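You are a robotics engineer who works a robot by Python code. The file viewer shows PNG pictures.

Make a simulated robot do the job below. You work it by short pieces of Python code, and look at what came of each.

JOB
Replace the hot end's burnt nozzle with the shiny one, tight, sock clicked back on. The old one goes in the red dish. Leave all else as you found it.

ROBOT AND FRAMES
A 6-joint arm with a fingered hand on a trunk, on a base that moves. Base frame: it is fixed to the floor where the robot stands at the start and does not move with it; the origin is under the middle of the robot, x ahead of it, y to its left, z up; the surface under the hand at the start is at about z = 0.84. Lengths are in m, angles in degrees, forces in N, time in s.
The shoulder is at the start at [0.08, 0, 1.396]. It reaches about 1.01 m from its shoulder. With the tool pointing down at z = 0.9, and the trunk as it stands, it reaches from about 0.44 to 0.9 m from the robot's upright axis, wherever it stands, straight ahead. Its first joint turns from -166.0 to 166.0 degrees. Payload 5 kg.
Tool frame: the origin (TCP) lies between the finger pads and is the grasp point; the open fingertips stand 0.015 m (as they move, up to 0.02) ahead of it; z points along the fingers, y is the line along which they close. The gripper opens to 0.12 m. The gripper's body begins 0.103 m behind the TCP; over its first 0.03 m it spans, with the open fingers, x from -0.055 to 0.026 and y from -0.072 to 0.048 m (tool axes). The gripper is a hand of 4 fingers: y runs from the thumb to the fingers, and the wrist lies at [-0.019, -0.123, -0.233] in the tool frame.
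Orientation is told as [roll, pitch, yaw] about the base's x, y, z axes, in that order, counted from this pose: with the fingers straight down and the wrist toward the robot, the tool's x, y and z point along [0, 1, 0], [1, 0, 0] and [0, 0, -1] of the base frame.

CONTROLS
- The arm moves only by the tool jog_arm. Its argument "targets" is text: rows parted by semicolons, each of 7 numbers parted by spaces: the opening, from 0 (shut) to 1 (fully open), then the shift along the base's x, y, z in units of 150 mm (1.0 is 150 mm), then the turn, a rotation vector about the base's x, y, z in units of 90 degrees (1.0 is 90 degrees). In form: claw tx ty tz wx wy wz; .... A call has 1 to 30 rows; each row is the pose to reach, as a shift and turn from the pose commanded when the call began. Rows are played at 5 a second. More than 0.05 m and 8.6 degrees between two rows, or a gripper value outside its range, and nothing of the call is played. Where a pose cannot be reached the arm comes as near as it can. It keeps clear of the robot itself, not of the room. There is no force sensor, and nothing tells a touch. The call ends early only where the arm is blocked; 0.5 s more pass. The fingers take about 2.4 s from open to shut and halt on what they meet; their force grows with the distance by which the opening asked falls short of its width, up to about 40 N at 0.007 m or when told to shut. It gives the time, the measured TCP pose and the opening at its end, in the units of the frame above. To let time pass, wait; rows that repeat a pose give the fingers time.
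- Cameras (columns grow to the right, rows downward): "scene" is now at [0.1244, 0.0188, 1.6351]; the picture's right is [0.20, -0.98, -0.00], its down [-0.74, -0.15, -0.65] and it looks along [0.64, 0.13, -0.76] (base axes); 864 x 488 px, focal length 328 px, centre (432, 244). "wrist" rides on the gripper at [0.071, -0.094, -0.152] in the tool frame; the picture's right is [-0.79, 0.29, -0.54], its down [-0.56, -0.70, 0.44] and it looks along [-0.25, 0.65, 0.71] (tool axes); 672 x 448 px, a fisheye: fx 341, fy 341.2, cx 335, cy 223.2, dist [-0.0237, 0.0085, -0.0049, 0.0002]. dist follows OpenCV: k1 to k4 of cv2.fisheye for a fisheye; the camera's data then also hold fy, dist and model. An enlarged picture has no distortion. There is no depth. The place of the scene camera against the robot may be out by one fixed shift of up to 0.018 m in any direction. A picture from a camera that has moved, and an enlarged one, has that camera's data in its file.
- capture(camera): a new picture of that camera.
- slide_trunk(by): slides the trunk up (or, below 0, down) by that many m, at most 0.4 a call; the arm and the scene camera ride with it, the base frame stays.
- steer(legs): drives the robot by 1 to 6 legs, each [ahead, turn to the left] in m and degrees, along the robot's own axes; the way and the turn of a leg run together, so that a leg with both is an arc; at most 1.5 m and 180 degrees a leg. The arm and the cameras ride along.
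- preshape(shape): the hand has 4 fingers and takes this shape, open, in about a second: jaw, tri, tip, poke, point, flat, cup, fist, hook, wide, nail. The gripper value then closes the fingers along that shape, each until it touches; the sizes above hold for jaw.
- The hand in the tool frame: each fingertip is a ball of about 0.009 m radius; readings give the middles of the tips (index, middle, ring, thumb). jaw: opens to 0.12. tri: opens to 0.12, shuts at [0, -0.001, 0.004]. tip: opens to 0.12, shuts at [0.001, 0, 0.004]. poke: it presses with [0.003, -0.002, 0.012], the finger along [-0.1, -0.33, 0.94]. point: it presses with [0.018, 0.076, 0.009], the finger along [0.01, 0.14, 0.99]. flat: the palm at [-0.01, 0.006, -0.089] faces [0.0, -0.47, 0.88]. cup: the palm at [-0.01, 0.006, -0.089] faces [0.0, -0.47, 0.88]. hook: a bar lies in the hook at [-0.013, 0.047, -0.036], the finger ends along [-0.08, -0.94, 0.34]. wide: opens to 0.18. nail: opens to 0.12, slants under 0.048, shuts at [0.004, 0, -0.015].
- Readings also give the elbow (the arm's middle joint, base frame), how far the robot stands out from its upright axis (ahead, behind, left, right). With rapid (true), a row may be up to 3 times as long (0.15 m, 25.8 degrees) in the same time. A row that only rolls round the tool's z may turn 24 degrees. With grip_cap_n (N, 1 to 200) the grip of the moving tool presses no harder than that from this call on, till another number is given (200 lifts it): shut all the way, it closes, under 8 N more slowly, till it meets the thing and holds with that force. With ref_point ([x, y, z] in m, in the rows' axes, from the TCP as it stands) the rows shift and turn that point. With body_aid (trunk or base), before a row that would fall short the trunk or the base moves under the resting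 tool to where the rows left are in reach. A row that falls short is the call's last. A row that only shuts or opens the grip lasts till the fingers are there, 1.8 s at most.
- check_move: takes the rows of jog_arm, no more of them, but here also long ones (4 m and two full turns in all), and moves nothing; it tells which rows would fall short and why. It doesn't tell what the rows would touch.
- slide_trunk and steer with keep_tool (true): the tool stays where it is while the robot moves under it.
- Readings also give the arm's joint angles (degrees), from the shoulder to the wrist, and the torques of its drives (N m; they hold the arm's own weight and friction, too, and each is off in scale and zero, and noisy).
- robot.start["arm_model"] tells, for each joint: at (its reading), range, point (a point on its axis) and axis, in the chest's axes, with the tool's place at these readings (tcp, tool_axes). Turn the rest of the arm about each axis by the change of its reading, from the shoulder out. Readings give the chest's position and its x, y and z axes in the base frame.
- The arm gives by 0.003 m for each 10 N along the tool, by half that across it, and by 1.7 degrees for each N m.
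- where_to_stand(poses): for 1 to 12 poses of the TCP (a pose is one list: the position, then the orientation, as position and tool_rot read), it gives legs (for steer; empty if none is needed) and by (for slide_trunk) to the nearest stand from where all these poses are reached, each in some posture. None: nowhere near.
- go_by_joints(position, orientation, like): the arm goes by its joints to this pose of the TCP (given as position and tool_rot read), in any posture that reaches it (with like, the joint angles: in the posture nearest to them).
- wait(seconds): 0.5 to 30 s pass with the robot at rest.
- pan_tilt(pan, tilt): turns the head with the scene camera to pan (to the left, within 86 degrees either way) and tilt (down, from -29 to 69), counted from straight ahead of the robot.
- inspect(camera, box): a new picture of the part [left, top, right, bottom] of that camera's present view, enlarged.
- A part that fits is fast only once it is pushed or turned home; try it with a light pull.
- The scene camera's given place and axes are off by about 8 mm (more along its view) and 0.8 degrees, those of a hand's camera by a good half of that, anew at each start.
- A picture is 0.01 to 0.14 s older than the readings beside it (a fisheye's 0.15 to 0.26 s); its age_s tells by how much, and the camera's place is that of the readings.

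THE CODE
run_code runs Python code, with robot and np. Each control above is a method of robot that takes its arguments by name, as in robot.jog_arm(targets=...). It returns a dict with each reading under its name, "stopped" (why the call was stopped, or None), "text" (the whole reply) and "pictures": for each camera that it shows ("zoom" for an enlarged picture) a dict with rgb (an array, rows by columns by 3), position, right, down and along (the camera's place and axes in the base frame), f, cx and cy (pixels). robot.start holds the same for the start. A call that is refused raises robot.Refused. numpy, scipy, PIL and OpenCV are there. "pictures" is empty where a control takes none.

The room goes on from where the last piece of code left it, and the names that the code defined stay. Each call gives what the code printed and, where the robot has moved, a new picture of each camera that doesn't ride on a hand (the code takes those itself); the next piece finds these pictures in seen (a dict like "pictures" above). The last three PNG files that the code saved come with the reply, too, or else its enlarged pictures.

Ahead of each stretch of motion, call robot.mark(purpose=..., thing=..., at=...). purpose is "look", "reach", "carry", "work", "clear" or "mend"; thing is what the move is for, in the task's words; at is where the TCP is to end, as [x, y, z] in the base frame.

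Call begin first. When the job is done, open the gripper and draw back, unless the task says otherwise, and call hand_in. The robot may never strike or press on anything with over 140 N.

Request:
begin()

```text
The code runs in /workdir/runs/start0.
time_s: 0.0
position: [0.71, -0.0756, 1.0924]
tool_rot: [0.0, 0.0, 0.0]
width: 0.1193
shape: jaw
fingertips: [[0.0083, 0.0678, 0.0046], [-0.0139, 0.069, 0.0046], [-0.0358, 0.0691, 0.0001], [-0.0004, -0.0696, 0.0021]]
joint angles: [10.7, 35.9, 0.0, 104.5, 6.6, -103.7, -7.0]
joint torques: [1.44, 22.9, -1.59, 8.37, 0.59, 1.6, -0.38]
elbow: [0.345, -0.0518, 1.0898]
trunk travel left (down, up): [-0.675, 0.165]
robot x, y, heading: [0.004, 0.0027, 0.1]
stands out: [0.803, 0.296, 0.338, 0.338]
chest position: [0.0005, -0.0006, 1.3961]
chest axes: [[1.0, 0.0, -0.0001], [0.0, 1.0, 0.0], [0.0001, 0.0, 1.0]]
head pan, tilt: [11.3, 49.4]
at 0 s; pictures: scene
```

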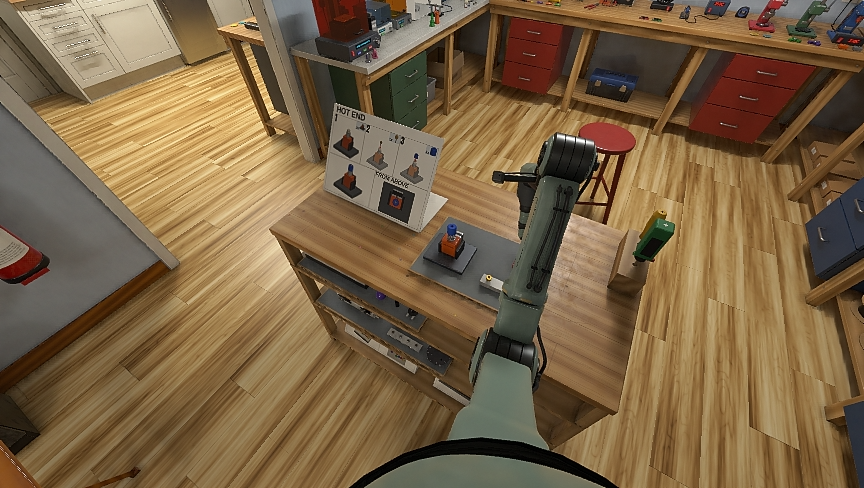

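```python
from PIL import Image
import os
print(robot.start.keys())
print(robot.start['arm_model'])
def save(p,name):
    Image.fromarray(np.asarray(p['rgb']).astype(np.uint8)).save(name)
def cam(p):
    return {k:v for k,v in p.items() if k!='rgb'}
print(cam(robot.start['pictures']['scene']))
r=robot.inspect(camera='scene',box=[315,95,455,235]); zb=r['pictures']['zoom']; save(zb,'a.png'); print(cam(zb), zb['rgb'].shape)
r=robot.inspect(camera='scene',box=[405,205,535,315]); zh=r['pictures']['zoom']; save(zh,'b.png')
r=robot.inspect(camera='scene',box=[590,195,700,305]); zt=r['pictures']['zoom']; save(zt,'c.png')
```

```text
dict_keys(['stopped', 'text', 'time_s', 'position', 'tool_rot', 'width', 'shape', 'fingertips', 'joint angles', 'joint torques', 'elbow', 'trunk travel left (down, up)', 'robot x, y, heading', 'stands out', 'chest position', 'chest axes', 'head pan, tilt', 'pictures', 'arm_model'])
{'at': [10.72, 35.87, 0.0, 104.48, 6.61, -103.74, -7.01], 'range': [[-164.0, 164.0], [-66.0, 124.0], [0.0, 0.0], [2.0, 147.0], [-164.0, 164.0], [-115.0, 115.0], [-172.0, 172.0]], 'point': [[0.0798, 0.0, 0.1051], [0.0799, 0.0, 0.0001], [0.1502, -0.0133, -0.0989], [0.3451, -0.0502, -0.3071], [0.4426, -0.0686, -0.2481], [0.5874, -0.096, -0.0701], [0.6296, -0.0961, -0.126]], 'axis': [[0.0001, 0.0, -1.0], [-0.186, -0.9825, 0.0], [0.0, 0.0, 0.0], [-0.186, -0.9825, 0.0], [0.6268, -0.1187, 0.7701], [-0.0977, -0.9925, -0.0734], [0.6019, -0.0001, -0.7985]], 'slides': [False, False, False, False, False, False, False], 'tcp': [0.7104, -0.0766, -0.3031], 'tool_axes': [[0.0002, 1.0, -0.0001], [1.0, -0.0002, 0.0002], [0.0002, -0.0001, -1.0]]}
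{'position': array([0.1244, 0.0188, 1.6351]), 'right': array([ 1.960e-01, -9.806e-01, -1.000e-04]), 'down': array([-0.7445, -0.1488, -0.6508]), 'along': array([ 0.6381,  0.1276, -0.7593]), 'f': 328.1, 'cx': 432.0, 'cy': 244.0, 'age_s': 0.029}
{'position': array([0.1244, 0.0188, 1.6351]), 'right': array([ 1.960e-01, -9.806e-01, -1.000e-04]), 'down': array([-0.7445, -0.1488, -0.6508]), 'along': array([ 0.6381,  0.1276, -0.7593]), 'f': 1143.8, 'cx': 595.8, 'cy': 519.4, 'age_s': 0.029} (488, 864, 3)
at 0 s; pictures: a.png, b.png, c.png
```

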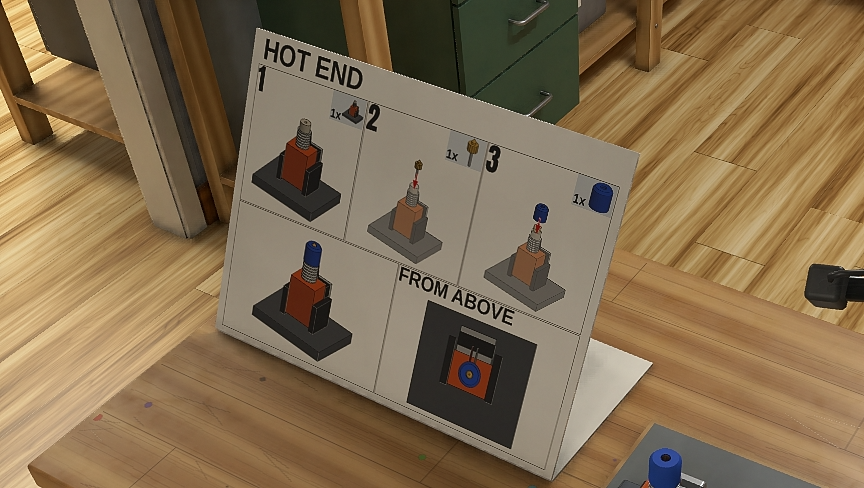

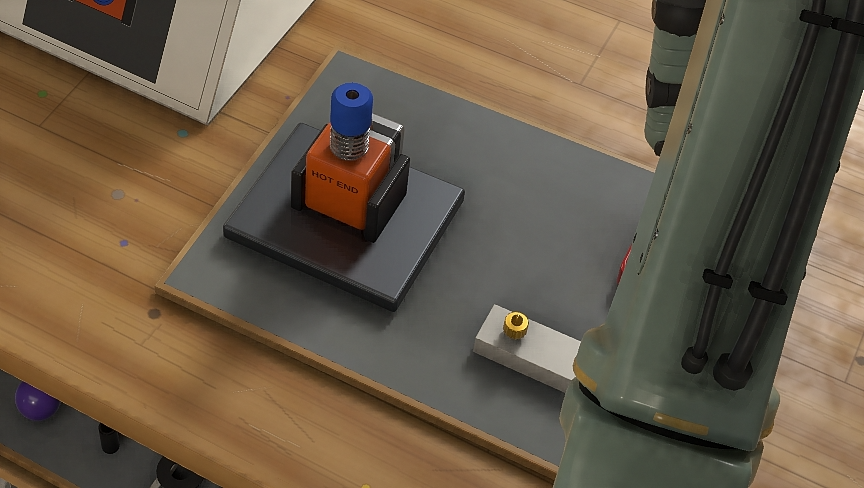

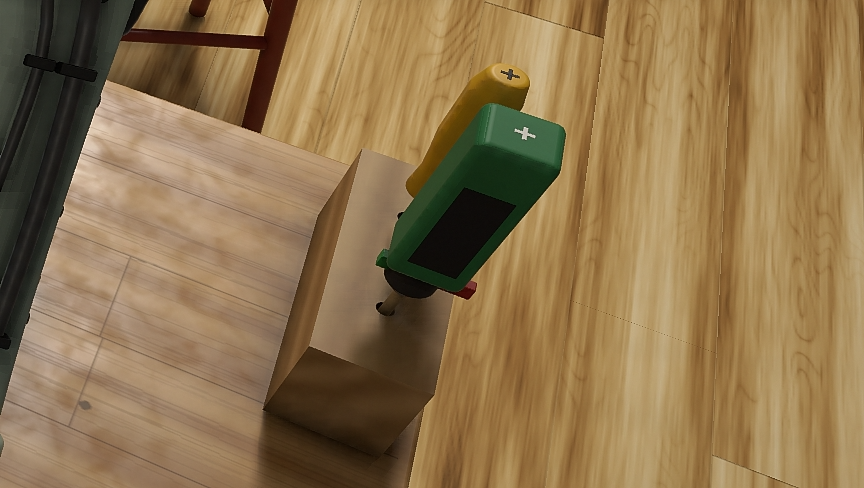

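```python
r=robot.inspect(camera='scene',box=[325,105,445,180]); save(r['pictures']['zoom'],'a.png')
r=robot.inspect(camera='scene',box=[420,215,500,275]); zh2=r['pictures']['zoom']; save(zh2,'b.png')
r=robot.capture(camera='wrist'); w0=r['pictures']['wrist']; save(w0,'c.png'); print(cam(w0))
```

```text
{'position': array([ 0.6167, -0.0052,  1.2452]), 'right': array([ 0.2865, -0.79  ,  0.5421]), 'down': array([-0.7002, -0.5589, -0.4443]), 'along': array([ 0.654 , -0.2523, -0.7132]), 'f': 341.0, 'cx': 335.0, 'cy': 223.2, 'fy': 341.2, 'dist': array([-0.0237,  0.0085, -0.0049,  0.0002]), 'model': 'fisheye', 'age_s': 0.171}
at 0 s; pictures: a.png, b.png, c.png
```

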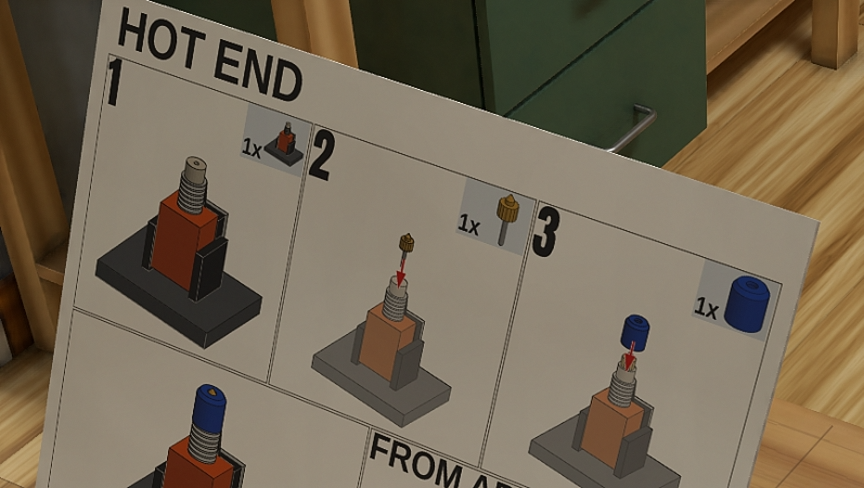

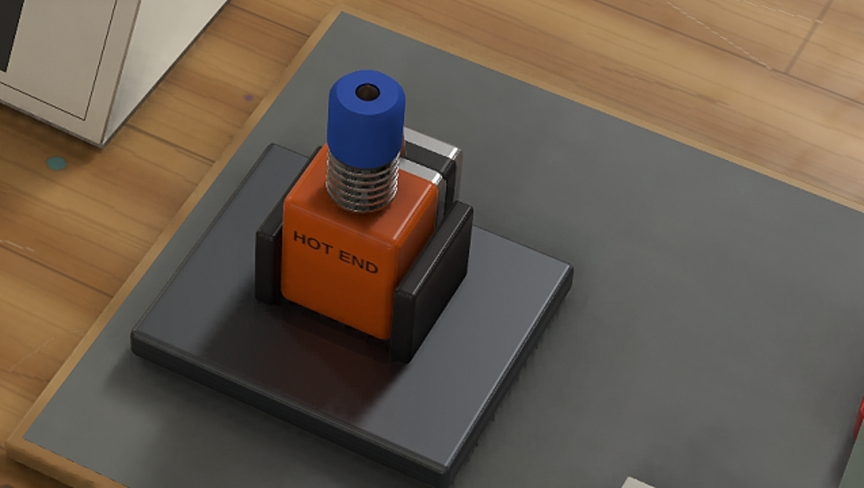

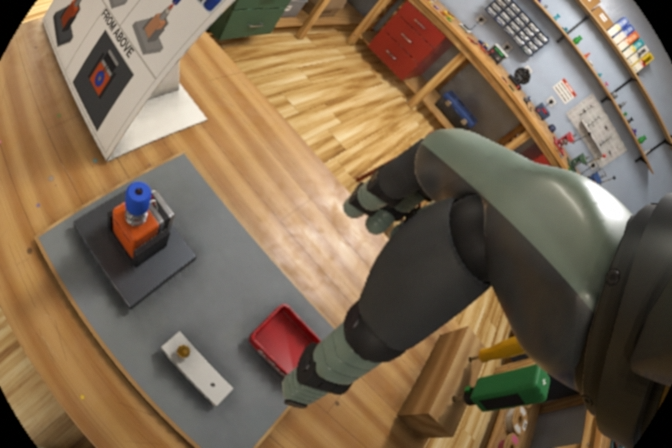

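```python
r=robot.inspect(camera='wrist',box=[70,160,210,310]); wz1=r['pictures']['zoom']; save(wz1,'a.png'); print(cam(wz1),wz1['rgb'].shape)
r=robot.inspect(camera='wrist',box=[140,315,250,415]); wz2=r['pictures']['zoom']; save(wz2,'b.png'); print(cam(wz2))
r=robot.inspect(camera='scene',box=[465,260,525,305]); zn=r['pictures']['zoom']; save(zn,'c.png'); print(cam(zn))
```

```text
{'position': array([ 0.6167, -0.0052,  1.2452]), 'right': array([ 0.2865, -0.79  ,  0.5421]), 'down': array([-0.7002, -0.5589, -0.4443]), 'along': array([ 0.654 , -0.2523, -0.7132]), 'f': 1031.0, 'cx': 1069.3, 'cy': 286.4, 'age_s': 0.171} (672, 672, 3)
{'position': array([ 0.6167, -0.0052,  1.2452]), 'right': array([ 0.2865, -0.79  ,  0.5421]), 'down': array([-0.7002, -0.5589, -0.4443]), 'along': array([ 0.654 , -0.2523, -0.7132]), 'f': 1367.4, 'cx': 1029.8, 'cy': -363.7, 'age_s': 0.171}
{'position': array([0.1244, 0.0188, 1.6351]), 'right': array([ 1.960e-01, -9.806e-01, -1.000e-04]), 'down': array([-0.7445, -0.1488, -0.6508]), 'along': array([ 0.6381,  0.1276, -0.7593]), 'f': 3558.6, 'cx': -251.2, 'cy': -173.5, 'age_s': 0.029}
at 0 s; pictures: a.png, b.png, c.png
```

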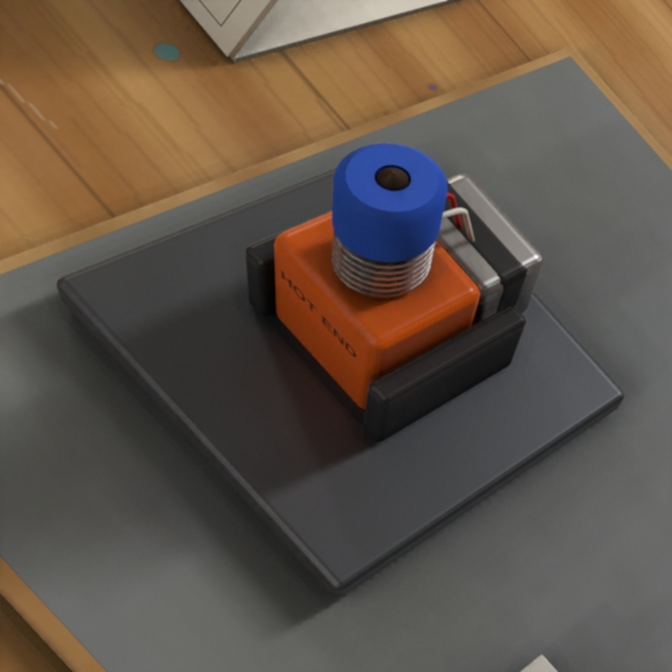

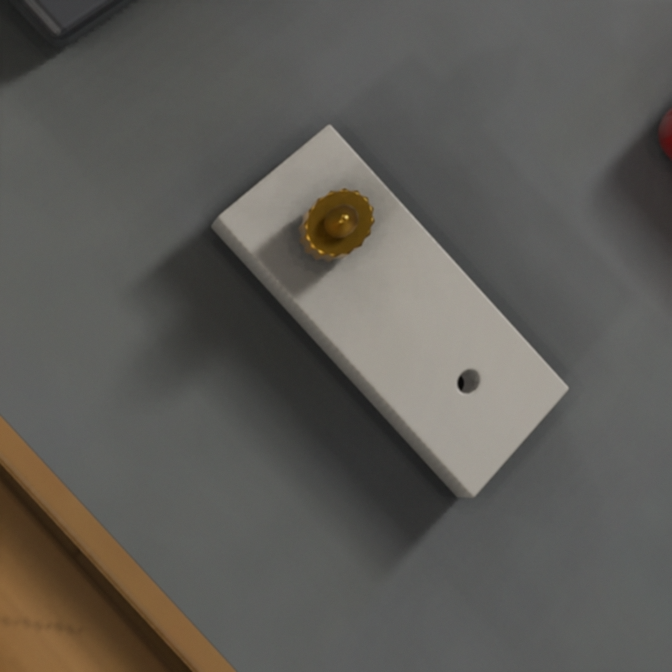

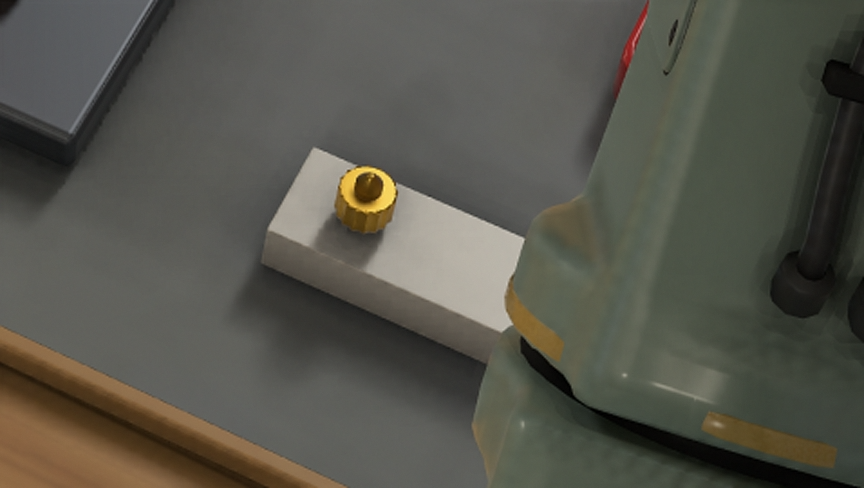

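```python
import cv2
from scipy.spatial.transform import Rotation as Rot
np.set_printoptions(precision=4,suppress=True,linewidth=150)
def ray(p,u,v):
    if p.get('model')=='fisheye':
        K=np.array([[p['f'],0,p['cx']],[0,p['fy'],p['cy']],[0,0,1.]])
        x,y=cv2.fisheye.undistortPoints(np.array([[[u,v]]],float),K,np.array(p['dist'],float))[0,0]
    else:
        x,y=(u-p['cx'])/p['f'],(v-p['cy'])/p['f']
    d=x*np.array(p['right'])+y*np.array(p['down'])+np.array(p['along'])
    return np.array(p['position'],float),d/np.linalg.norm(d)
def onz(p,u,v,z):
    o,d=ray(p,u,v); return o+d*(z-o[2])/d[2]
def tri(*obs):
    A=np.zeros((3,3));b=np.zeros(3);R=[]
    for p,u,v in obs:
        o,d=ray(p,u,v);M=np.eye(3)-np.outer(d,d);A+=M;b+=M@o;R.append((o,M))
    X=np.linalg.solve(A,b)
    return X,[round(float(np.linalg.norm(M@(X-o))),4) for o,M in R]
def proj(p,X):
    d=np.array(X,float)-np.array(p['position']);c=np.array([d@p['right'],d@p['down'],d@p['along']])
    if p.get('model')=='fisheye':
        K=np.array([[p['f'],0,p['cx']],[0,p['fy'],p['cy']],[0,0,1.]])
        return cv2.fisheye.distortPoints(np.array([[c[:2]/c[2]]]),K,np.array(p['dist'],float))[0,0]
    return np.array([p['cx']+p['f']*c[0]/c[2],p['cy']+p['f']*c[1]/c[2]])
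print('sock top',tri((zh2,367,92),(wz1,392,177)))
print('plate near right',tri((zh2,446,472),(wz1,340,586)))
print('plate far right',tri((zh2,572,266),(wz1,622,396)))
print('plate near left',tri((zh2,132,332),(wz1,58,282)))
print('mat far left',tri((zh2,342,12),(wz1,570,57)))
print('board corner',tri((zh2,103,147),(wz1,233,58)))
print('teal dot',tri((zh2,56,163),(wz1,167,51)))
print('purple dot',tri((zh2,248,97),(wz1,432,87)))
print('nozzle tip',tri((zn,371,175),(wz2,345,217)))
print('holder far left',tri((zn,314,148),(wz2,330,125)))
print('holder near left',tri((zn,268,230),(wz2,218,217)))
print('orange near right top',tri((zh2,394,243),(wz1,376,340)))
```

```text
sock top (array([0.7708, 0.0887, 0.9555]), [0.0016, 0.0016])
plate near right (array([0.6989, 0.0431, 0.8395]), [0.0006, 0.0006])
plate far right (array([0.7986, 0.0083, 0.8479]), [0.0011, 0.0011])
plate near left (array([0.7412, 0.169 , 0.8368]), [0.0017, 0.0017])
mat far left (array([0.9451, 0.1206, 0.8189]), [0.0024, 0.0024])
board corner (array([0.8557, 0.2074, 0.8105]), [0.0015, 0.0015])
teal dot (array([0.8452, 0.225 , 0.8075]), [0.0019, 0.0019])
purple dot (array([0.8954, 0.1525, 0.8102]), [0.0024, 0.0024])
nozzle tip (array([ 0.6859, -0.0358,  0.8641]), [0.0001, 0.0001])
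holder far left (array([ 0.7064, -0.0216,  0.8441]), [0.0002, 0.0002])
holder near left (array([ 0.678, -0.012,  0.843]), [0.0, 0.0])
orange near right top (array([0.7491, 0.0733, 0.9032]), [0.0009, 0.0009])
at 0 s; pictures: none, as the robot has not moved
```

```python
AM=robot.start['arm_model']
R0=np.array([[0,1,0],[1,0,0],[0,0,-1.]]).T
def Rtool(rpy): return Rot.from_euler('xyz',rpy,degrees=True).as_matrix()@R0
def fk(q,chest=np.array([0.0005,-0.0006,1.3961])):
    R=np.eye(3);t=np.zeros(3);pts=[]
    for i in range(7):
        a=np.array(AM['axis'][i]);p=np.array(AM['point'][i])
        pts.append(R@p+t+chest)
        if np.linalg.norm(a)<.5: continue
        Ri=Rot.from_rotvec(a/np.linalg.norm(a)*np.radians(q[i]-AM['at'][i])).as_matrix()
        t=t+R@(p-Ri@p);R=R@Ri
    return R@np.array(AM['tcp'])+t+chest,R@np.array(AM['tool_axes']).T,pts
from scipy.optimize import least_squares
idx=[0,1,3,4,5,6]
lo=np.array([AM['range'][i][0] for i in idx]);hi=np.array([AM['range'][i][1] for i in idx])
def ik(P,R,q0,chest=np.array([0.0005,-0.0006,1.3961])):
    def f(x):
        q=np.zeros(7);q[idx]=x;p,r,_=fk(q,chest)
        return np.r_[(p-P)*10,Rot.from_matrix(r@R.T).as_rotvec()]
    s=least_squares(f,np.clip(np.array(q0)[idx],lo+.01,hi-.01),bounds=(lo,hi))
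    q=np.zeros(7);q[idx]=s.x
    return q,np.linalg.norm(s.fun)
for dx in (0,0.1):
  for dz in (0,0.08,0.16):
    ch=np.array([dx,0,1.3961+dz]);out=[]
    for sg in (1,-1):
        q=np.array(AM['at']);last=None
        for yaw in range(0,200,10):
            q,e=ik(np.array([0.755,0.088,0.965]),Rtool([0,0,sg*yaw]),q,ch)
            if e>2e-3:break
            last=(sg*yaw,q.round(0))
        out.append(last)
    print(dx,dz,out)
```

```text
0 0 [(100, array([   2.,   62.,    0.,   29.,   36.,  -97., -100.])), (-100, array([ -17.,   59.,    0.,   34.,  -34., -109.,  111.]))]
0 0.08 [(90, array([  3.,  59.,   0.,  20.,  37., -83., -99.])), (-90, array([-18.,  55.,   0.,  29., -35., -96., 108.]))]
0 0.16 [(70, array([  3.,  49.,   0.,  27.,  38., -69., -85.])), (-70, array([-18.,  46.,   0.,  33., -38., -80.,  95.]))]
0.1 0 [(90, array([   3.,   36.,    0.,   79.,   40., -112.,  -77.])), (-70, array([ -21.,   30.,    0.,   90.,  -41., -114.,   72.]))]
0.1 0.08 [(150, array([  -4.,   57.,    0.,   25.,   21., -112., -144.])), (-90, array([ -21.,   33.,    0.,   70.,  -38., -113.,   98.]))]
0.1 0.16 [(120, array([   1.,   49.,    0.,   26.,   31.,  -96., -123.])), (-120, array([ -18.,   49.,    0.,   27.,  -24., -104.,  138.]))]
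at 0 s; pictures: none, as the robot has not moved
```

```python
cmd={'p':np.array(robot.start['position'],float),'yaw':0.0,'g':1.0}
LOG=[]
def brief(r):
    print('t',r['time_s'],'stop',r['stopped'],'pos',r['position'],'rot',r['tool_rot'],'w',r['width'])
    print('  tips',r['fingertips']); print('  q',r['joint angles'],'tau',r['joint torques'])
def rows_for(seq):
    # seq: absolute (g,p,yaw)
    return '; '.join('%.4f %.5f %.5f %.5f 0 0 %.5f'%(g,*((np.array(p)-cmd['p'])/0.15),(y-cmd['yaw'])/90) for g,p,y in seq)
def play(seq,**k):
    r=robot.jog_arm(targets=rows_for(seq),**k)
    g,p,y=seq[-1]
    cmd.update(p=np.array(p,float),yaw=float(y),g=float(g))
    LOG.append({k:v for k,v in r.items() if k!='pictures'})
    brief(r)
    if r['stopped']: print(r['text'])
    return r
def seg(a,b,n=None,step=0.035,dyaw=8.0,ease=True):
    (g0,p0,y0),(g1,p1,y1)=a,b;p0=np.array(p0,float);p1=np.array(p1,float)
    if n is None: n=max(1,int(np.ceil(np.linalg.norm(p1-p0)/step)),int(np.ceil(abs(y1-y0)/dyaw)))
    out=[]
    for i in range(1,n+1):
        s=i/n
        out.append((g0+(g1-g0)*s,p0+(p1-p0)*s,y0+(y1-y0)*s))
    return out
def now(): return (cmd['g'],cmd['p'].copy(),cmd['yaw'])
def path(*wps):
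    a=now();out=[]
    for w in wps:
        kw=w[3] if len(w)>3 else {}
        out+=seg(a,w[:3],**kw);a=w[:3]
    return out
robot.mark(purpose='reach',thing='sock',at=[0.757,0.088,1.05])
r=robot.preshape(shape='tri');brief(r)
r=play(path((0.55,[0.757,0.088,1.05],0,dict(step=0.03))))
w1=robot.capture(camera='wrist')['pictures']['wrist'];save(w1,'a.png');print(cam(w1))
```

```text
t 0.9 stop None pos [0.71, -0.0756, 1.0925] rot [0.0, 0.0, 0.0] w 0.1184
  tips [[0.0121, 0.0681, 0.0041], [-0.0114, 0.0685, 0.0055], [-0.0322, -0.0083, -0.0629], [0.0, -0.0696, 0.0025]]
  q [10.7, 35.9, 0.0, 104.5, 6.6, -103.7, -7.0] tau [0.81, 23.2, -1.44, 8.17, 0.61, 1.64, -0.34]
t 2.8 stop None pos [0.7571, 0.0866, 1.0515] rot [0.0, 0.1, 0.0] w 0.0589
  tips [[0.0105, 0.0384, 0.0052], [-0.0123, 0.0389, 0.0036], [-0.0325, -0.0079, -0.0672], [0.0009, -0.0359, 0.0029]]
  q [-6.9, 36.9, 0.0, 93.6, -4.2, -93.7, 5.2] tau [1.56, 23.79, -1.43, 9.49, 0.42, 1.67, -0.37]
{'position': array([0.6634, 0.1571, 1.2051]), 'right': array([ 0.2875, -0.7895,  0.5423]), 'down': array([-0.7008, -0.5593, -0.4429]), 'along': array([ 0.6529, -0.2527, -0.7141]), 'f': 341.0, 'cx': 335.0, 'cy': 223.2, 'fy': 341.2, 'dist': array([-0.0237,  0.0085, -0.0049,  0.0002]), 'model': 'fisheye', 'age_s': 0.195}
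at 3 s; pictures: scene, a.png
```

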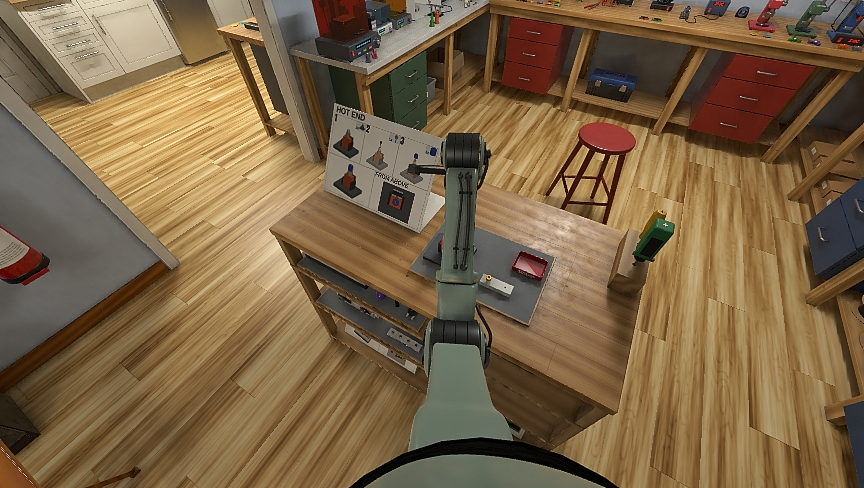

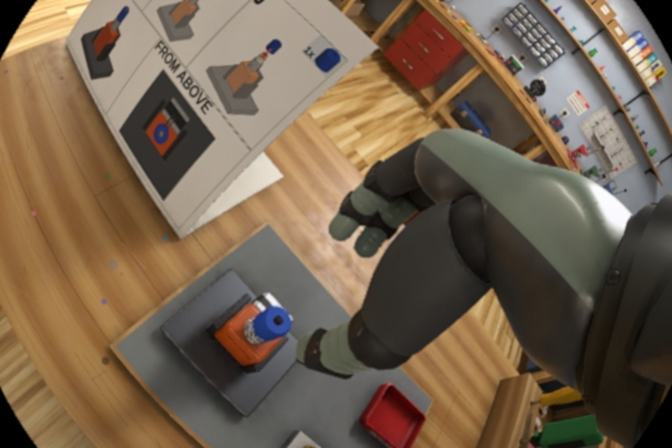

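```python
wz3=robot.inspect(camera='wrist',box=[155,260,315,420])['pictures']['zoom']; save(wz3,'a.png'); print(cam(wz3))
wz4=robot.inspect(camera='wrist',box=[280,170,420,385])['pictures']['zoom']; save(wz4,'b.png'); print(cam(wz4))
zd=robot.inspect(camera='scene',box=[465,235,575,330])['pictures']['zoom']; save(zd,'c.png'); print(cam(zd))
```

```text
{'position': array([0.6634, 0.1575, 1.205 ]), 'right': array([ 0.2875, -0.7895,  0.5423]), 'down': array([-0.7005, -0.5594, -0.4431]), 'along': array([ 0.6532, -0.2526, -0.7139]), 'f': 1051.8, 'cx': 726.6, 'cy': -114.3, 'age_s': 0.171}
{'position': array([0.6634, 0.1575, 1.205 ]), 'right': array([ 0.2875, -0.7895,  0.5423]), 'down': array([-0.7005, -0.5594, -0.4431]), 'along': array([ 0.6532, -0.2526, -0.7139]), 'f': 973.6, 'cx': 286.7, 'cy': 156.4, 'age_s': 0.171}
{'position': array([0.1243, 0.0186, 1.6351]), 'right': array([ 0.1959, -0.9806, -0.0002]), 'down': array([-0.7445, -0.1486, -0.6509]), 'along': array([ 0.6382,  0.1277, -0.7592]), 'f': 1685.7, 'cx': -20.0, 'cy': 46.2, 'age_s': 0.028}
at 3 s; pictures: a.png, b.png, c.png
```

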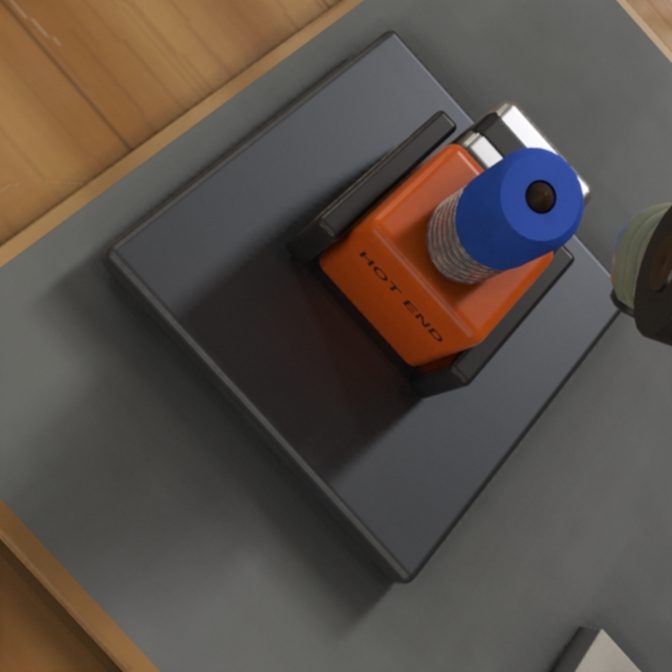

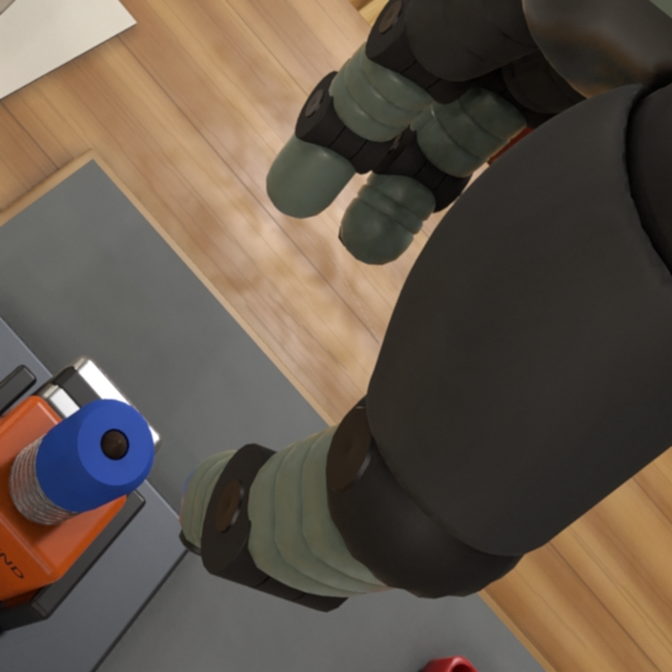

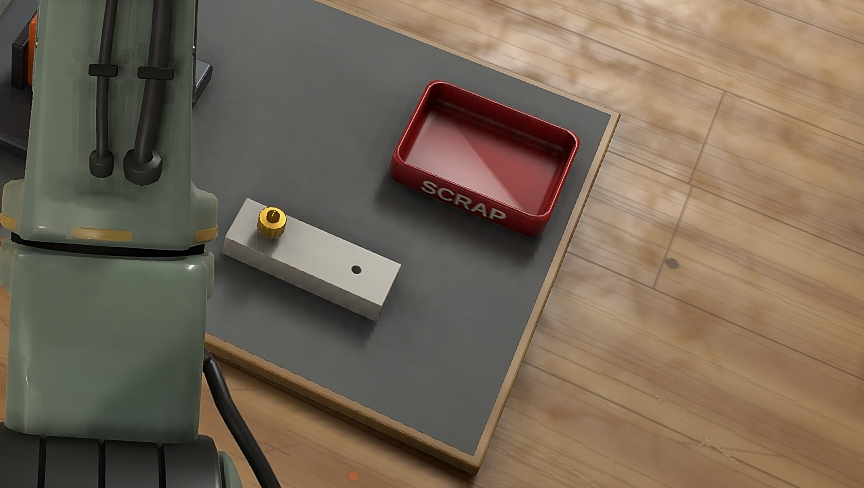

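```python
print('sock top',tri((wz3,541,196),(wz1,392,177)))
print('plate near right',tri((wz3,406,576),(wz1,340,586)))
print('plate near left',tri((wz3,110,252),(wz1,60,282)))
print('mat far left',tri((wz4,93,159),(wz1,570,57)))
print('board corner',tri((w1,181,238),(wz1,233,58)))
print('teal',tri((w1,165,238),(wz1,167,51)))
print('holder far left',tri((wz3,601,629),(wz2,330,125)))
rl=LOG[-1]
def tool2base(r,x): return np.array(r['position'])+Rtool(r['tool_rot'])@np.array(x)
for t in rl['fingertips']: print(t,proj(wz4,tool2base(rl,t)))
from PIL import ImageDraw
def overlay(p,pts,name,rad=None,scale=1):
    im=Image.fromarray(np.asarray(p['rgb']).astype(np.uint8))
    if scale!=1: im=im.resize((im.width*scale,im.height*scale),Image.LANCZOS)
    d=ImageDraw.Draw(im)
    for X in pts:
        u,v=(proj(p,X)+.5)*scale-.5
        d.ellipse([u-2,v-2,u+2,v+2],fill=(255,0,255))
        if rad:
            rr=scale*rad*p['f']/((np.array(X)-p['position'])@p['along']);d.ellipse([u-rr,v-rr,u+rr,v+rr],outline=(0,255,255))
    im.save(name)
overlay(wz4,[tool2base(rl,t) for t in rl['fingertips']],'a.png',0.009)
```

```text
sock top (array([0.7663, 0.0853, 0.9614]), [0.0003, 0.0003])
plate near right (array([0.6963, 0.0416, 0.848 ]), [0.0007, 0.0007])
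plate near left (array([0.7363, 0.162 , 0.8487]), [0.0006, 0.0006])
mat far left (array([0.9305, 0.1139, 0.8351]), [0.0, 0.0])
board corner (array([0.8443, 0.1971, 0.8288]), [0.0002, 0.0002])
teal (array([0.8334, 0.2134, 0.8262]), [0.0005, 0.0005])
holder far left (array([ 0.7039, -0.0214,  0.8527]), [0.0006, 0.0006])
[0.0105, 0.0384, 0.0052] [284.7181 208.993 ]
[-0.0123, 0.0389, 0.0036] [368.9666 259.5993]
[-0.0325, -0.0079, -0.0672] [689.7215 399.3289]
[0.0009, -0.0359, 0.0029] [211.5091 552.4175]
at 3 s; pictures: a.png
```

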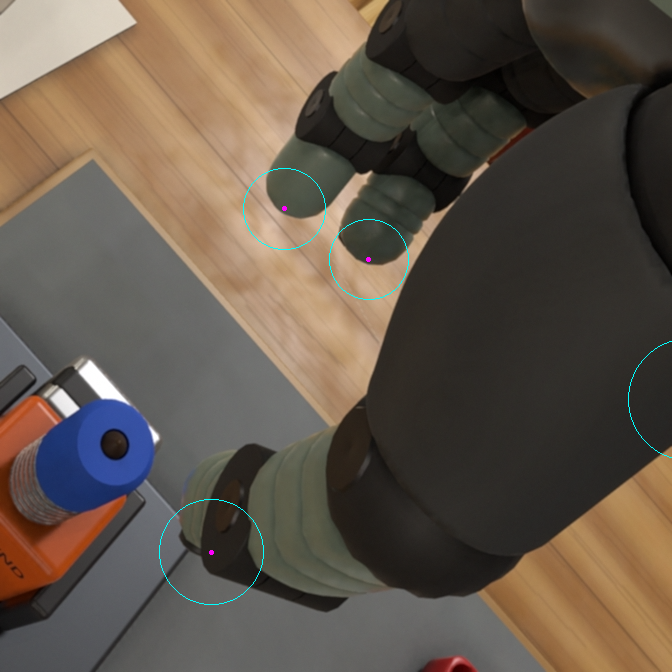

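```python
print('board TR',tri((w1,378,47),(zb,639,153)))
print('board BR',tri((w1,181,238),(zb,553,481)))
print('board BL',tri((w1,66,42),(zb,216,331)))
for n,(u,v) in dict(dishFL=(434,80),dishFR=(582,133),dishNR=(548,221),dishNL=(391,162)).items(): print(n,onz(zd,u,v,0.845))
for n,(u,v) in dict(matFR=(611,114),matNR=(474,454)).items(): print(n,onz(zd,u,v,0.82))
for n,(u,v) in dict(dishA=(387,383),dishB=(426,416),dishC=(359,423),matFR=(430,402)).items(): print(n,onz(w1,u,v,0.855))
for yaw in (-100,-90,-80,-60):
    R=Rtool([0,0,yaw]);P=np.array([0.761,0.084,0.95])
    print(yaw,'cam',P+R@[0.071,-0.094,-0.152],'wrist',P+R@[-0.019,-0.123,-0.233])
zc=robot.inspect(camera='scene',box=[400,125,500,195])['pictures']['zoom']; save(zc,'a.png')
```

```text
board TR (array([0.982 , 0.1491, 1.0971]), [0.0051, 0.0051])
board BR (array([0.8434, 0.2007, 0.8279]), [0.0036, 0.0036])
board BL (array([1.0307, 0.6413, 0.7838]), [0.0014, 0.0014])
dishFL [ 0.8159 -0.124   0.845 ]
dishFR [ 0.7919 -0.2108  0.845 ]
dishNR [ 0.7235 -0.1899  0.845 ]
dishNL [ 0.7482 -0.1009  0.845 ]
matFR [ 0.8316 -0.236   0.82  ]
matNR [ 0.5827 -0.1553  0.82  ]
dishA [ 0.8037 -0.1194  0.855 ]
dishB [ 0.7806 -0.2056  0.855 ]
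dishC [ 0.7379 -0.0932  0.855 ]
matFR [ 0.8036 -0.208   0.855 ]
-100 cam [0.8472 0.1642 1.102 ] wrist [0.7636 0.2084 1.183 ]
-90 cam [0.832 0.178 1.102] wrist [0.742 0.207 1.183]
-80 cam [0.8146 0.1889 1.102 ] wrist [0.7209 0.2018 1.183 ]
-60 cam [0.7755 0.2009 1.102 ] wrist [0.683 0.181 1.183]
at 3 s; pictures: a.png
```

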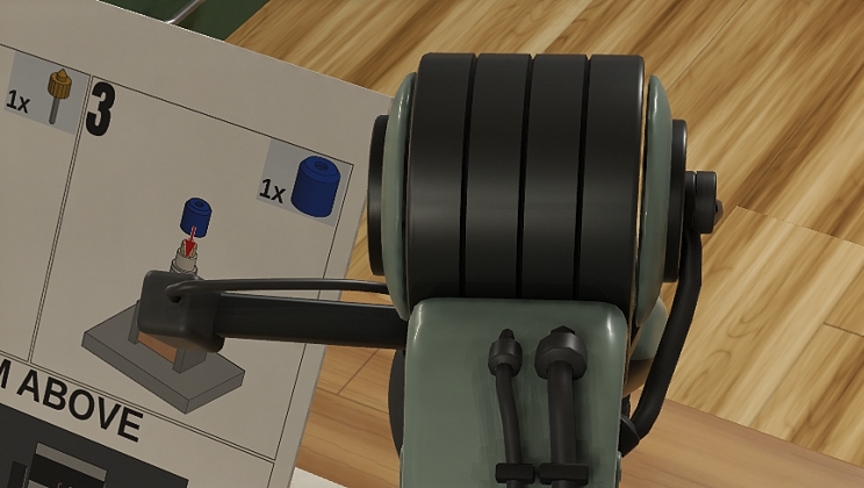

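```python
robot.mark(purpose='reach',thing='sock',at=[0.761,0.084,1.0])
r=play(path((0.55,[0.761,0.084,1.0],-70)))
w2=robot.capture(camera='wrist')['pictures']['wrist'];save(w2,'a.png');print(cam(w2))
S=np.array([0.761,0.084,0.93])
def zoom_at(camera,X,half,full=None,aspect=None):
    if full is None: full=robot.capture(camera=camera)['pictures'][camera]
    u,v=proj(full,X);H,W=full['rgb'].shape[:2]
    hx=half*(1.77 if camera=='scene' else 1)
    box=[int(max(0,u-hx)),int(max(0,v-half)),int(min(W,u+hx)),int(min(H,v+half))]
    return robot.inspect(camera=camera,box=box)['pictures']['zoom']
wz5=zoom_at('wrist',S,110,w2);save(wz5,'b.png')
sz5=zoom_at('scene',S+[0,0,0.02],36);save(sz5,'c.png')
```

```text
t 5.3 stop None pos [0.7615, 0.0818, 1.0009] rot [0.1, -0.2, -69.9] w 0.0651
  tips [[0.0108, 0.041, 0.0052], [-0.0122, 0.0421, 0.0041], [-0.0336, -0.008, -0.0653], [0.0005, -0.0433, 0.0034]]
  q [-17.2, 46.0, 0.0, 66.3, -38.8, -105.7, 74.0] tau [0.89, 27.54, -1.35, 9.27, -0.89, 0.66, -0.38]
{'position': array([0.7952, 0.1959, 1.1535]), 'right': array([-0.645 , -0.5401,  0.5406]), 'down': array([-0.7642,  0.4653, -0.4468]), 'along': array([-0.0102, -0.7013, -0.7128]), 'f': 341.0, 'cx': 335.0, 'cy': 223.2, 'fy': 341.2, 'dist': array([-0.0237,  0.0085, -0.0049,  0.0002]), 'model': 'fisheye', 'age_s': 0.193}
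at 5 s; pictures: scene, a.png, b.png, c.png
```

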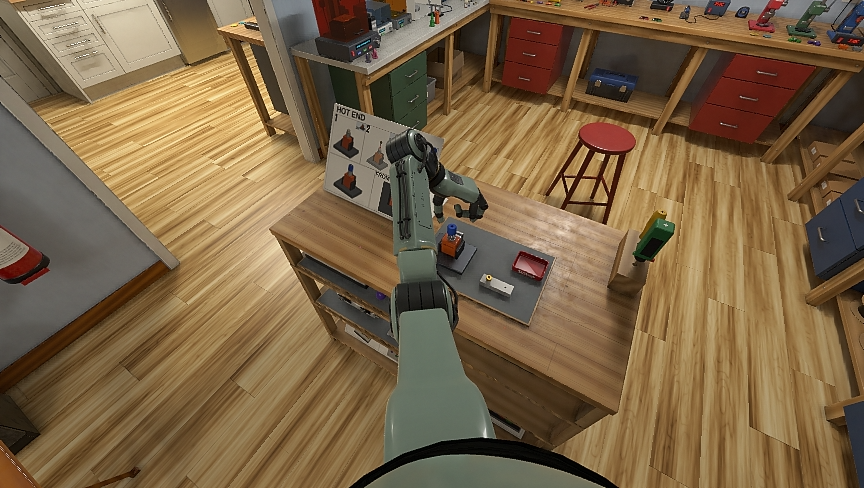

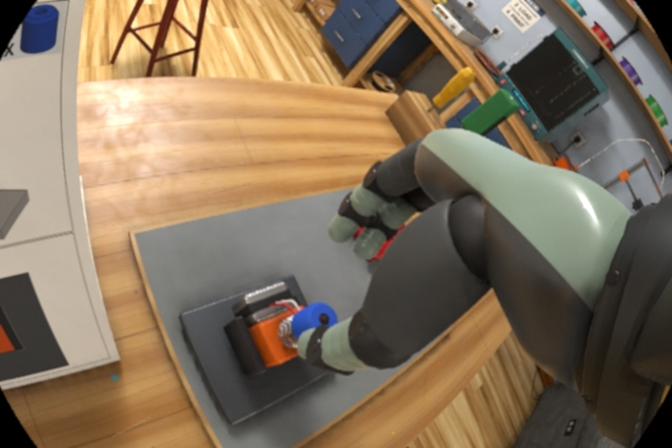

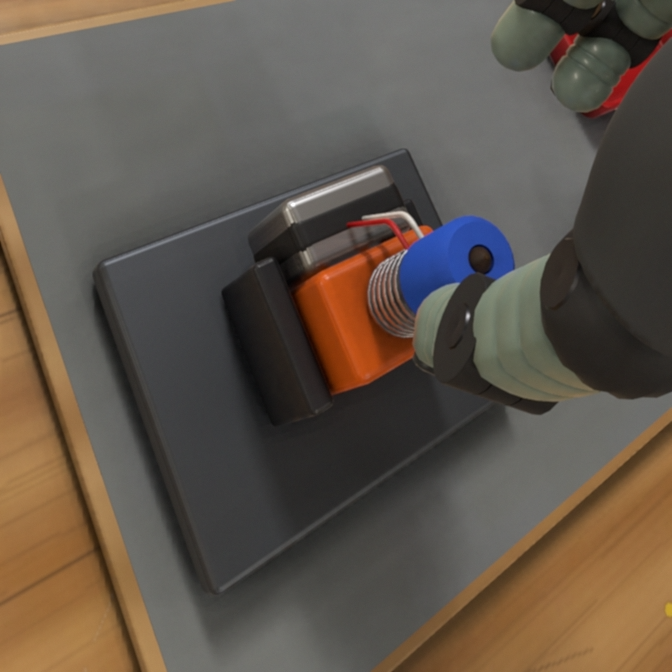

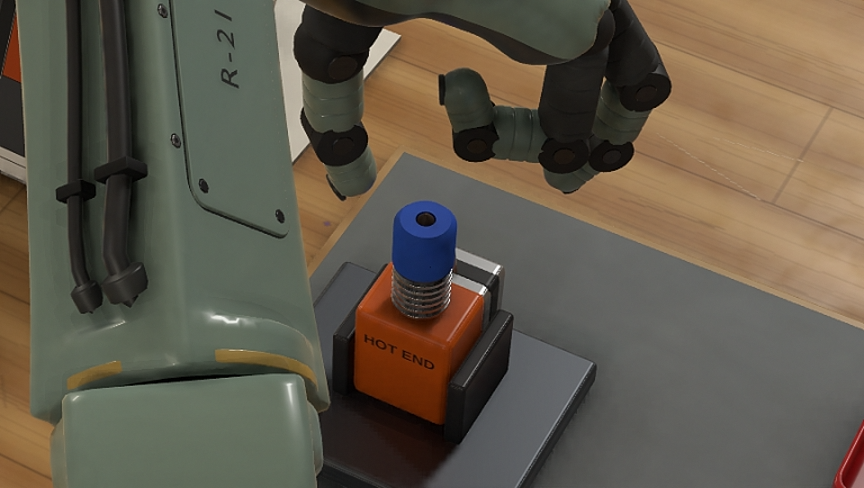

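```python
s2=robot.capture(camera='scene')['pictures']['scene']; s0=robot.start['pictures']['scene']
wz6=robot.inspect(camera='wrist',box=[70,200,270,420])['pictures']['zoom']; save(wz6,'b.png')
wz7=robot.inspect(camera='wrist',box=[290,170,410,385])['pictures']['zoom']; save(wz7,'c.png')
def projN(p,X):
    d=np.array(X,float)-np.array(p['position']);c=np.stack([d@p['right'],d@p['down'],d@p['along']],-1)
    if p.get('model')=='fisheye':
        r=np.hypot(c[...,0],c[...,1])+1e-12;th=np.arctan2(r,c[...,2]);k=p['dist']
        td=th*(1+k[0]*th**2+k[1]*th**4+k[2]*th**6+k[3]*th**8)
        return np.stack([p['cx']+p['f']*td*c[...,0]/r,p['cy']+p['fy']*td*c[...,1]/r],-1)
    return np.stack([p['cx']+p['f']*c[...,0]/c[...,2],p['cy']+p['f']*c[...,1]/c[...,2]],-1)
def ortho(p,z,x0=1.15,y0=0.35,res=0.001,nx=700,ny=800):
    I,J=np.mgrid[0:nx,0:ny];X=np.stack([x0-I*res,y0-J*res,np.full(I.shape,z)],-1)
    uv=projN(p,X).astype(np.float32)
    return cv2.remap(np.asarray(p['rgb']).astype(np.uint8),uv[...,0],uv[...,1],cv2.INTER_CUBIC),uv
O=[ortho(p,0.827)[0] for p in (w0,w1,w2)]
Image.fromarray(np.hstack(O)).save('a.png')
```

```text
at 5 s; pictures: b.png, c.png
```

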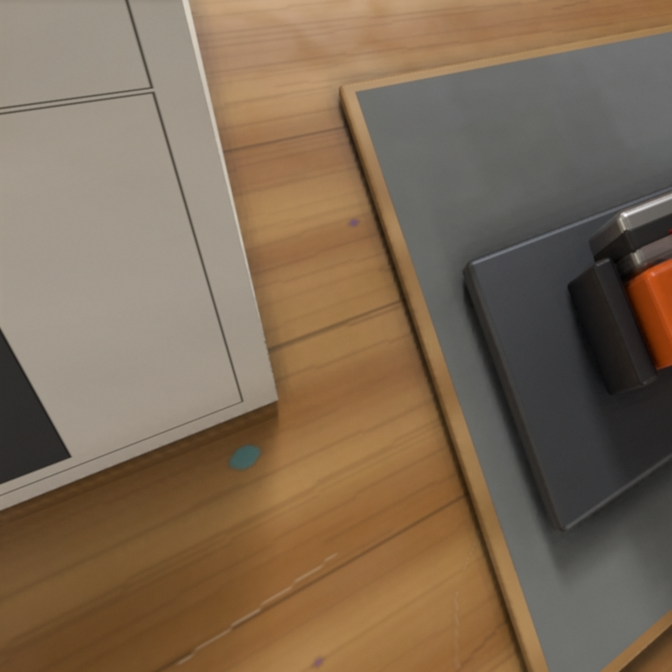

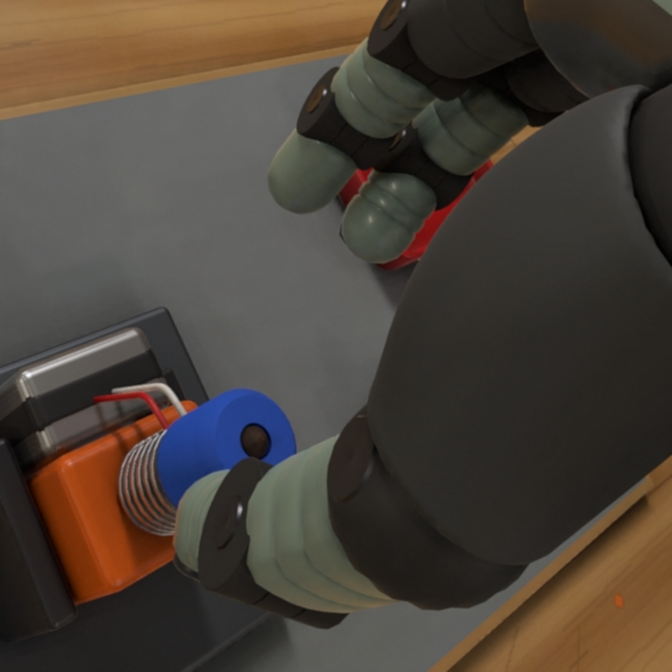

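View /workdir/runs/start0/a.png

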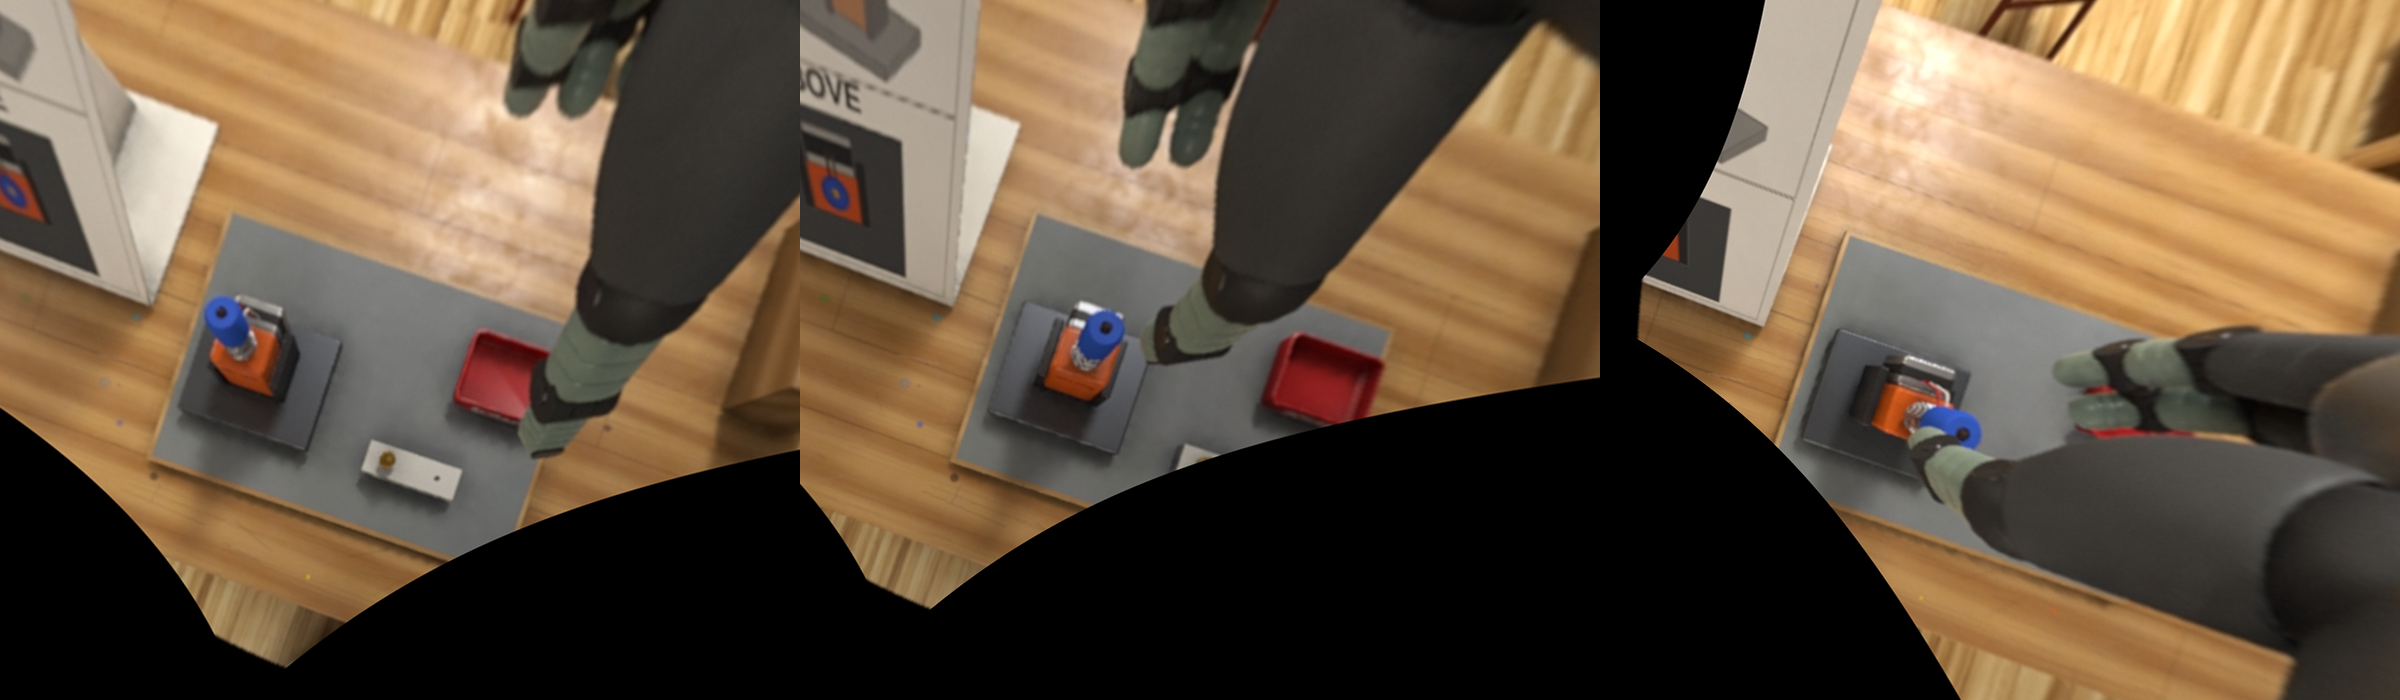

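```python
V={} # view name -> (pic, camera, stand id)
def addv(name,p,c,stand): V[name]=(p,c,stand)
for n,p,st in [('w0',w0,0),('wz1',wz1,0),('wz2',wz2,0),('w1',w1,1),('wz3',wz3,1),('wz4',wz4,1),('w2',w2,2),('wz5',wz5,2),('wz6',wz6,2),('wz7',wz7,2)]: addv(n,p,'w',st)
for n,p in [('s0',s0),('s2',s2),('zh',zh),('zh2',zh2),('zn',zn),('zd',zd),('sz5',sz5),('zb',zb),('zt',zt)]: addv(n,p,'s',-1)
PT={
'sock':[('wz1',392,177),('wz3',541,196),('wz5',481,259),('wz7',255,440),('zh2',367,92),('sz5',425,218)],
'matFL':[('wz1',570,57),('wz4',93,159),('wz6',356,92),('zh2',342,12),('sz5',404,152)],
'teal':[('wz1',167,51),('w1',165,238),('wz6',245,457),('zh2',56,163)],
'purple':[('wz1',432,87),('wz6',353,222),('zh2',248,97)],
'yellow':[('w0',82,397),('w2',393,434),('zh',366,487)],
'orange':[('wz7',619,601),('zd',353,476)],
'pNL':[('wz1',60,282),('wz3',110,252),('wz6',565,527),('wz5',214,589),('zh2',133,332)],
'pFL':[('wz3',391,33),('wz6',469,264),('wz5',100,264),('zh2',272,144)],
'pFR':[('wz1',621,396),('wz5',406,150),('wz7',165,309),('zh2',572,266),('sz5',595,363)],
'pNR':[('wz1',340,586),('wz3',406,576),('zh2',446,472)],
'hFL':[('wz2',330,125),('wz3',601,629),('zn',314,148),('zd',248,198)],
'hNL':[('wz2',218,217),('zn',268,230)],
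'hFR':[('wz2',569,388),('zd',401,265)],
'hNR':[('wz2',473,496),('zd',381,306)],
'hole2':[('wz2',469,381),('zd',356,269)],
'tip':[('wz2',345,217),('zn',371,175)],
'grey':[('w0',31,250),('w1',106,360),('zh',153,314)],
'bTR':[('w1',378,47),('zb',639,153)],
'bfoot':[('w0',207,120),('wz4',137,23),('zb',653,363),('sz5',402,36)],
}
# auto matches between stands, on views turned to a common direction
sift=cv2.SIFT_create(contrastThreshold=0.02)
def virt(p,az,el,f=420,n=560):
    a=np.array([np.cos(el)*np.cos(az),np.cos(el)*np.sin(az),np.sin(el)]);r_=np.array([np.sin(az),-np.cos(az),0]);d=np.cross(a,r_)
    J,I=np.meshgrid(np.arange(n),np.arange(n));X=np.array(p['position'])+a+((J-n/2)/f)[...,None]*r_+((I-n/2)/f)[...,None]*d
    uv=projN(p,X).astype(np.float32)
    return cv2.remap(cv2.cvtColor(np.asarray(p['rgb']).astype(np.uint8),cv2.COLOR_RGB2GRAY),uv[...,0],uv[...,1],cv2.INTER_CUBIC),uv
def automatch(a,b,dirs):
    out=[]
    for az,el in dirs:
        A,ua=virt(V[a][0],np.radians(az),np.radians(el));B,ub=virt(V[b][0],np.radians(az),np.radians(el))
        ka,da=sift.detectAndCompute(A,None);kb,db=sift.detectAndCompute(B,None)
        if da is None or db is None or len(kb)<2: continue
        for m,n in cv2.BFMatcher().knnMatch(da,db,k=2):
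            if m.distance<0.65*n.distance:
                pa=cv2.getRectSubPix(ua[...,0],(1,1),ka[m.queryIdx].pt)[0,0],cv2.getRectSubPix(ua[...,1],(1,1),ka[m.queryIdx].pt)[0,0]
                pb=cv2.getRectSubPix(ub[...,0],(1,1),kb[m.trainIdx].pt)[0,0],cv2.getRectSubPix(ub[...,1],(1,1),kb[m.trainIdx].pt)[0,0]
                if np.hypot(pa[0]-pb[0],pa[1]-pb[1])<2.0: continue
                X,e=tri((V[a][0],*pa),(V[b][0],*pb));dist=np.linalg.norm(X-V[a][0]['position'])
                if (X-V[a][0]['position'])@V[a][0]['along']>0.1 and max(e)/dist<0.015 and dist<8 and min(pa[1],pb[1])>6:
                    out.append([(a,float(pa[0]),float(pa[1])),(b,float(pb[0]),float(pb[1]))])
    u={}
    for o in out:u[(round(o[0][1]/4),round(o[0][2]/4))]=o
    return list(u.values())
AUTO=[]
for a,b in [('w0','w1'),('w0','w2'),('w1','w2'),('w0','s0'),('w1','s2'),('w2','s2')]:
    m=automatch(a,b,[(-20,-20),(-60,-15),(20,-30)]);print(a,b,len(m));AUTO+=m[::max(1,len(m)//30)]
print(len(AUTO))
```

```text
w0 w1 248
w0 w2 6
w1 w2 6
w0 s0 41
w1 s2 16
w2 s2 5
105
at 5 s; pictures: none, as the robot has not moved
```

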